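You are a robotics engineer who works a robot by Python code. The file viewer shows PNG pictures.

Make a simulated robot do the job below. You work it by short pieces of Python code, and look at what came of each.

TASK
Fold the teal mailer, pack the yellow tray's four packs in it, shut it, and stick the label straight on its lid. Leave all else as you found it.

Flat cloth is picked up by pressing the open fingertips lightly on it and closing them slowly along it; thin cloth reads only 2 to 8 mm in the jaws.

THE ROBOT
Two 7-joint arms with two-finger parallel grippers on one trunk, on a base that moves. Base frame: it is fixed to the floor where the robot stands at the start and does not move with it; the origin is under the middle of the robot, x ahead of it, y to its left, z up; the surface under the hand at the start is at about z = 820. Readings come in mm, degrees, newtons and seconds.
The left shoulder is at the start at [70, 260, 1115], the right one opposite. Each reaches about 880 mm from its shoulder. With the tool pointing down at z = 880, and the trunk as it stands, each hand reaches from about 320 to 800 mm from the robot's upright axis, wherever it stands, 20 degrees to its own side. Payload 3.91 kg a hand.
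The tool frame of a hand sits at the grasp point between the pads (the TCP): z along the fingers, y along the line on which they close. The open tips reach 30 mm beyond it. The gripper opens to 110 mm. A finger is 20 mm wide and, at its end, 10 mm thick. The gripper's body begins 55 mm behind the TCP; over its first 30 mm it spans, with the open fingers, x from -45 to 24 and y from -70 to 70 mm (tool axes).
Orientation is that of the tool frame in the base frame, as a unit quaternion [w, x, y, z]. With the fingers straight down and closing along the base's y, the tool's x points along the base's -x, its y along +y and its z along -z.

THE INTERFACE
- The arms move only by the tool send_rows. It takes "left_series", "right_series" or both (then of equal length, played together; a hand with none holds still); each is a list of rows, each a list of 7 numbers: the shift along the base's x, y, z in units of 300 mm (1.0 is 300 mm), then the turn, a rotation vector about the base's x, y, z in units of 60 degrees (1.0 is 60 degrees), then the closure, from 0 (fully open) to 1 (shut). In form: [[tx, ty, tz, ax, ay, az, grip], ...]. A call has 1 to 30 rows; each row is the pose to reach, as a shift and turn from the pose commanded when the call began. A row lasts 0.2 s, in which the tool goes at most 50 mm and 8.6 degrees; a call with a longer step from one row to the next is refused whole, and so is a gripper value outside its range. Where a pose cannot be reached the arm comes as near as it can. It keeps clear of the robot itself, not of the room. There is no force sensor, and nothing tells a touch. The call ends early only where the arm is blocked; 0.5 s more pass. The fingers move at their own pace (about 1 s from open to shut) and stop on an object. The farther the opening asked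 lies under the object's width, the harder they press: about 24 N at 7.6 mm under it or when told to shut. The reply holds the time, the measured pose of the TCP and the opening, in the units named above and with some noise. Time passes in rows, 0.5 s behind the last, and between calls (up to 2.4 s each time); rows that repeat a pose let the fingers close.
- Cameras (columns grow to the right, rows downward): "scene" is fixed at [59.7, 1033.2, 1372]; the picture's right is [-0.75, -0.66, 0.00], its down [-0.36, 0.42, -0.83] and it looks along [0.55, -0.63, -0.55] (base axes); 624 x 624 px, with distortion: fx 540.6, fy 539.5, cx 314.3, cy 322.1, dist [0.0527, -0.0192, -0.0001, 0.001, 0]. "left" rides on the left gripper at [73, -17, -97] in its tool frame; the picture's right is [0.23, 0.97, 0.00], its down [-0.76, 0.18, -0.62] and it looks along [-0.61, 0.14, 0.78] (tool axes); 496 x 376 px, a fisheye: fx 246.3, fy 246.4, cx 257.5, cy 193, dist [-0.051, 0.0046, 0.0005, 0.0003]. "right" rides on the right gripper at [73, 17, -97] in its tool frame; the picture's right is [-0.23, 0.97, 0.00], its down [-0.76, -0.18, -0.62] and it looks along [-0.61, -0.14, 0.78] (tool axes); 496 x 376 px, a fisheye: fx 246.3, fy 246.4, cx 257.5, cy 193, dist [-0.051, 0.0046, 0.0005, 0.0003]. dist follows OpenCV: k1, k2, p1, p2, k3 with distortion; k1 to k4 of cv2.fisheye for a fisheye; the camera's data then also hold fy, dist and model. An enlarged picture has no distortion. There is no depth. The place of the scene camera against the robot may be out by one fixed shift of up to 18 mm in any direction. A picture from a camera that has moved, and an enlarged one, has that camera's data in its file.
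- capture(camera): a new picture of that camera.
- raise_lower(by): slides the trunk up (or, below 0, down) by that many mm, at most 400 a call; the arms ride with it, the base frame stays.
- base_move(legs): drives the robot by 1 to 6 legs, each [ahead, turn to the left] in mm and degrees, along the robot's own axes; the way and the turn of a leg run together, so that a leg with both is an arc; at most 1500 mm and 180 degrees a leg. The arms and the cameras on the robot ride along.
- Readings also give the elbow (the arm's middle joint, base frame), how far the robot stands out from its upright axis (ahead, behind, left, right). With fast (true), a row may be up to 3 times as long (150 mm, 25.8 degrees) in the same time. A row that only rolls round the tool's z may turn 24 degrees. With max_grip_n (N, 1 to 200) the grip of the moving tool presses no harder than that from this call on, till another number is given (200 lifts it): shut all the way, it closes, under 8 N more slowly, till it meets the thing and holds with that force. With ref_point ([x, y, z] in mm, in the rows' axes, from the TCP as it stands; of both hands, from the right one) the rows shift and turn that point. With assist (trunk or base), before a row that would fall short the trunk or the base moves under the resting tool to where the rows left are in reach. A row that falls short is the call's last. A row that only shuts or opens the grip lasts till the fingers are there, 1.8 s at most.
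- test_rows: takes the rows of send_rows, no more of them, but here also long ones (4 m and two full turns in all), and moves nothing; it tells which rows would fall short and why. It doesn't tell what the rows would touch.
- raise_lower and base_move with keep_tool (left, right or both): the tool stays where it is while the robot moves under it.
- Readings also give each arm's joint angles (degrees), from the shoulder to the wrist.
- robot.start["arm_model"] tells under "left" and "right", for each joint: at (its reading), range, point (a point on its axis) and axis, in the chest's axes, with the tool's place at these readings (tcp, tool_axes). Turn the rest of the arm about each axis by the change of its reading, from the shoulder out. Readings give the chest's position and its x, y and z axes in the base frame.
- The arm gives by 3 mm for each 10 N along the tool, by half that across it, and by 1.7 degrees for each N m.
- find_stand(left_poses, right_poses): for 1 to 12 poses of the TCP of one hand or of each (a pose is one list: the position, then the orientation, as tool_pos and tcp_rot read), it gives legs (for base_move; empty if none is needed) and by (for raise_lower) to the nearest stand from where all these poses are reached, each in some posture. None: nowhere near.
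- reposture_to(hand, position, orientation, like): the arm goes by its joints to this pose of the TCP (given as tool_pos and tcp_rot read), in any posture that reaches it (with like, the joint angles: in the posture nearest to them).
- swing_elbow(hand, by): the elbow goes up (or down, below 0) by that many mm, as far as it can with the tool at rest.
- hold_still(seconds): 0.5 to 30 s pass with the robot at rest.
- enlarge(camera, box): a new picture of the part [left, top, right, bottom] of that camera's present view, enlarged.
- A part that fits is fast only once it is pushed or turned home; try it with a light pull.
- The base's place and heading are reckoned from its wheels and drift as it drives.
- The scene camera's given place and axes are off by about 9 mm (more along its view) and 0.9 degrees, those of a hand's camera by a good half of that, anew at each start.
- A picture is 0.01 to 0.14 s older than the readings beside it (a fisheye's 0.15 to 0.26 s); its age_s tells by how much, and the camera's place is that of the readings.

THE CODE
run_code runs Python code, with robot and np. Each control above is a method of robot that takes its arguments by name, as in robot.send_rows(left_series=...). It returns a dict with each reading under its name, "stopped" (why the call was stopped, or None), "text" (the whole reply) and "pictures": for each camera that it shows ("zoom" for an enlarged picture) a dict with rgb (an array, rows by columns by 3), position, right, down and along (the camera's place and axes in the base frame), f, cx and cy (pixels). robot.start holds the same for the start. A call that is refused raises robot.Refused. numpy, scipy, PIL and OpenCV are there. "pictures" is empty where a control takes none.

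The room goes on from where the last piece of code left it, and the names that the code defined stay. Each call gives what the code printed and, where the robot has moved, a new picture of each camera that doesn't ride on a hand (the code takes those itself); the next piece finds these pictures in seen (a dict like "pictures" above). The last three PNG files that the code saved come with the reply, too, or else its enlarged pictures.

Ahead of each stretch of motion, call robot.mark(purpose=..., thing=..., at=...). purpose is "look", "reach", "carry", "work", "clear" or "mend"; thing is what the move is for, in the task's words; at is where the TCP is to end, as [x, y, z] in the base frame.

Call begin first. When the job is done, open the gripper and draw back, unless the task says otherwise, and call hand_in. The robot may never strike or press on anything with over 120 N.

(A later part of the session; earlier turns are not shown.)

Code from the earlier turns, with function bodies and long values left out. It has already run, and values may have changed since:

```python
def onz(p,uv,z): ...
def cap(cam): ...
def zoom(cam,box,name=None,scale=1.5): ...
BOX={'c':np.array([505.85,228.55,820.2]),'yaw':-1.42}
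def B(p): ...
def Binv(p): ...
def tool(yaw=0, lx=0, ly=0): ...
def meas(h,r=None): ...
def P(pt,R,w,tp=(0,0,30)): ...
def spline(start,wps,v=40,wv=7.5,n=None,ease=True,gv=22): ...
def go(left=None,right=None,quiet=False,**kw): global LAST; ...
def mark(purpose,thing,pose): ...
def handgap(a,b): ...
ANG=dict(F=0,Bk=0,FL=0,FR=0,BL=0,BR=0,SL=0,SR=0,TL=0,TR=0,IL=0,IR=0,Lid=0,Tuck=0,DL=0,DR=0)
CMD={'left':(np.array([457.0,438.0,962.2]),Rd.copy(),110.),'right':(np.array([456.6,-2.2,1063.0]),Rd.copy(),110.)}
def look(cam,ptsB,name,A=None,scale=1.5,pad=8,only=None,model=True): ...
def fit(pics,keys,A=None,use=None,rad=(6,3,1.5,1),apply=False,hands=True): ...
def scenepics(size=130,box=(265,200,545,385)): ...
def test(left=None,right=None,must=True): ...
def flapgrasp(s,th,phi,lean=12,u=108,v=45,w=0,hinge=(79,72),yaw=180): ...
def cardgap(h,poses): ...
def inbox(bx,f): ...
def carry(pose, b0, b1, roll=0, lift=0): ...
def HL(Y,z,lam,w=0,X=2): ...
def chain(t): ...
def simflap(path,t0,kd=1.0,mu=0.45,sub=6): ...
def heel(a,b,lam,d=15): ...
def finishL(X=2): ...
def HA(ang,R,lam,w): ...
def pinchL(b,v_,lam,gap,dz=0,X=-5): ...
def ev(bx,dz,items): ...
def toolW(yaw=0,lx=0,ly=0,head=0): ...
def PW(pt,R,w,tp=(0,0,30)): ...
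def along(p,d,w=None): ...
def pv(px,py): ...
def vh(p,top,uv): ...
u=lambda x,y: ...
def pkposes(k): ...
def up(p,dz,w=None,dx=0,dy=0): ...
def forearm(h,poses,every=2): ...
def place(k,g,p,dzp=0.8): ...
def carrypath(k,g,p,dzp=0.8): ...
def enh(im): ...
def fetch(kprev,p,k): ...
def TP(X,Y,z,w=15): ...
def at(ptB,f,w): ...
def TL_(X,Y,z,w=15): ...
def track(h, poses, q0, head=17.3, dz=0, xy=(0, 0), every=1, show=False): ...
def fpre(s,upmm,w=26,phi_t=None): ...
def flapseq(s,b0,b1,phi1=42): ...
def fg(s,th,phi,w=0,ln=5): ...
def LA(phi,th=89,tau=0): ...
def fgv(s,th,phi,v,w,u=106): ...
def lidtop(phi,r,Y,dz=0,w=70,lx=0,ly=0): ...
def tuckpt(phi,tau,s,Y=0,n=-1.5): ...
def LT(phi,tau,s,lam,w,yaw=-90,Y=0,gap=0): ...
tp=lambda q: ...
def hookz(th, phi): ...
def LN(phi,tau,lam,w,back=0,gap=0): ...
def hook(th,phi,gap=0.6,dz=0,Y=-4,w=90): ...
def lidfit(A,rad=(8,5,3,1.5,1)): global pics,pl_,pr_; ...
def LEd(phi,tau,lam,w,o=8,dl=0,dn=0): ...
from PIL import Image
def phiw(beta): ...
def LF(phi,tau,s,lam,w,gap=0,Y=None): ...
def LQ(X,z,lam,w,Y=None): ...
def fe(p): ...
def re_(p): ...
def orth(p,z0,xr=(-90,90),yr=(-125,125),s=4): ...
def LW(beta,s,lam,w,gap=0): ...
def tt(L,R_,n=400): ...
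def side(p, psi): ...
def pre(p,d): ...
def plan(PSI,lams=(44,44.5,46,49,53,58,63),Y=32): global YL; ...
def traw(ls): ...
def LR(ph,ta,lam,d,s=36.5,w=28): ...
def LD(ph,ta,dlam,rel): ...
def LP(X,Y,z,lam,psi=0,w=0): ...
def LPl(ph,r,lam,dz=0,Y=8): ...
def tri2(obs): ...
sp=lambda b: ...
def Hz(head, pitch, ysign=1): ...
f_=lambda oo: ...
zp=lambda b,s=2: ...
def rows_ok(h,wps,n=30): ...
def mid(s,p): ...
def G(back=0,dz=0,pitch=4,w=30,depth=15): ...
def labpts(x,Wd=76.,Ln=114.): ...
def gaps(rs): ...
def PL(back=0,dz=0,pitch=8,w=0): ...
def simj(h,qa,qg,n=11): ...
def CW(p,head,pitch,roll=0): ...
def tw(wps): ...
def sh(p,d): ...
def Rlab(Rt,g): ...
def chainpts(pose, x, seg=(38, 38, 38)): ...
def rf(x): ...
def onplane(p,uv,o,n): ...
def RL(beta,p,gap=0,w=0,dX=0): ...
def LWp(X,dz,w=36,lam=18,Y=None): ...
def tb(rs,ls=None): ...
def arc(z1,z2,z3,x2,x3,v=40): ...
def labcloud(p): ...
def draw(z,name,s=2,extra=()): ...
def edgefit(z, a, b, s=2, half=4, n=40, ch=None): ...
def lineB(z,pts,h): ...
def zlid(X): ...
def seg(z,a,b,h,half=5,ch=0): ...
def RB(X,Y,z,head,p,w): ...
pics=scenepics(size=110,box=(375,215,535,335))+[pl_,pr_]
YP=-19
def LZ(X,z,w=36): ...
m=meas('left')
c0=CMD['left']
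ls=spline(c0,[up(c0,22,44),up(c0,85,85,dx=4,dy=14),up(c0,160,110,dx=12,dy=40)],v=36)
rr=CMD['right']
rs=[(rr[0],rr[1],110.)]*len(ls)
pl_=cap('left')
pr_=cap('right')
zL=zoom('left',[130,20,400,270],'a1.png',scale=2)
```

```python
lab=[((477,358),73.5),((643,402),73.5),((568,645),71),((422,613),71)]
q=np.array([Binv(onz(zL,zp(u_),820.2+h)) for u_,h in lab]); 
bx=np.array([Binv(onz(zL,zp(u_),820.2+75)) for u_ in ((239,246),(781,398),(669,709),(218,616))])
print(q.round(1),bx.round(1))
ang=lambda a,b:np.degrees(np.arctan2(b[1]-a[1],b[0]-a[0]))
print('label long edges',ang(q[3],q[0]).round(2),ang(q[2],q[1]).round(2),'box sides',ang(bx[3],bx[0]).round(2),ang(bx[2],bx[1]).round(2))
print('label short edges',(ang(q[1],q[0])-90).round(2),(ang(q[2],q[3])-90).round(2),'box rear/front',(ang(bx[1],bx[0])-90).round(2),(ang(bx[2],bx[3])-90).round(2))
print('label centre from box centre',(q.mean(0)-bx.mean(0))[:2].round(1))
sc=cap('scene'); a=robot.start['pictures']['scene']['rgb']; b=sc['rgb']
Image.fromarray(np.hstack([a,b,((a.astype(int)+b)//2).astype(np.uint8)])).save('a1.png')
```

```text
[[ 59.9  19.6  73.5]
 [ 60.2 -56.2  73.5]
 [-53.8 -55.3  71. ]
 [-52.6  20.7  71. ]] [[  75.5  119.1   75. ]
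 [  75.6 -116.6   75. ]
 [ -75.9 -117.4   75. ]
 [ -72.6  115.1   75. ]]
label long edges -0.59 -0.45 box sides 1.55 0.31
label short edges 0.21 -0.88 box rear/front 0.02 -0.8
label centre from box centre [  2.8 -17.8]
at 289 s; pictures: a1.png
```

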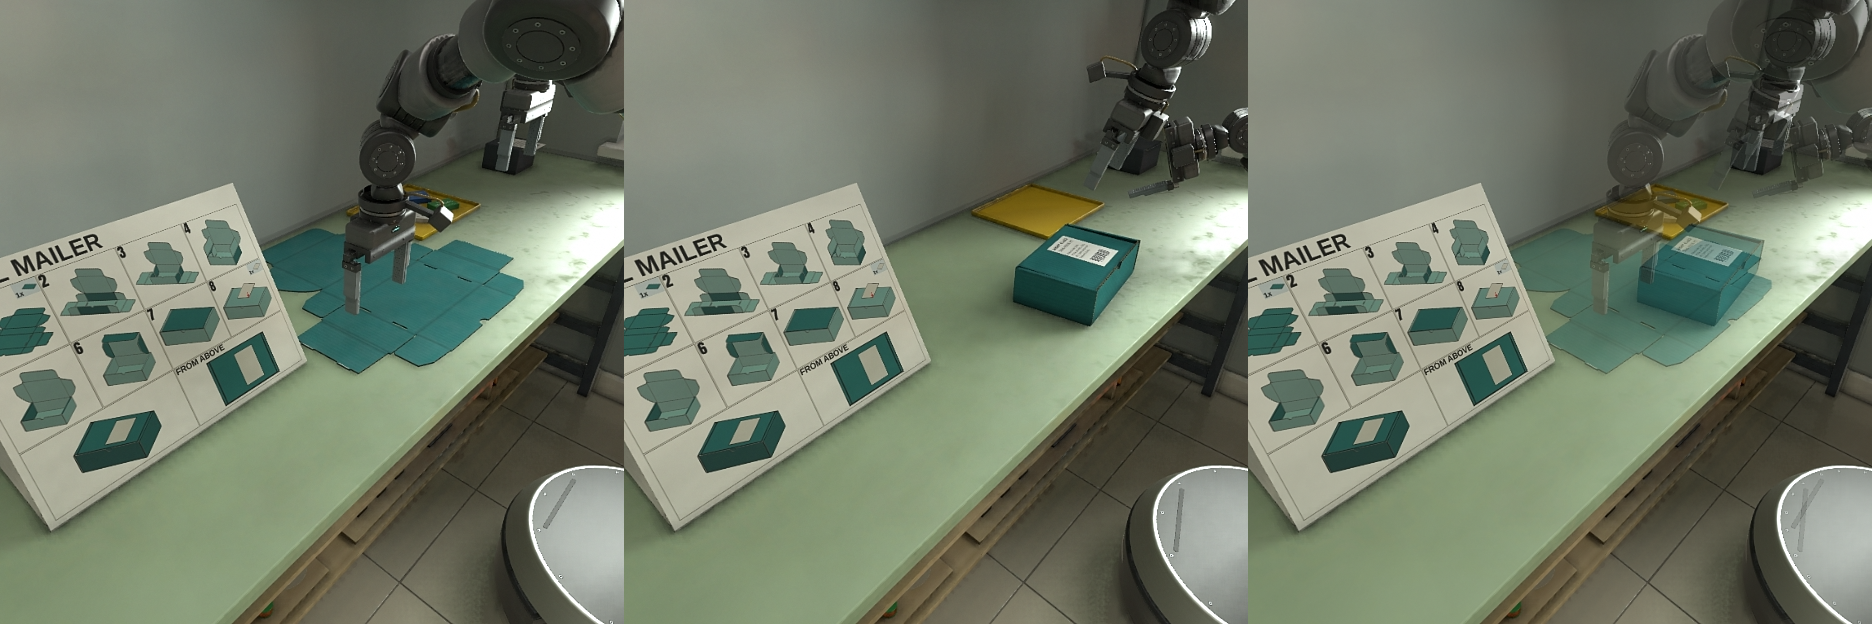

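Request:
hand_in()

```text
Handed in.
```

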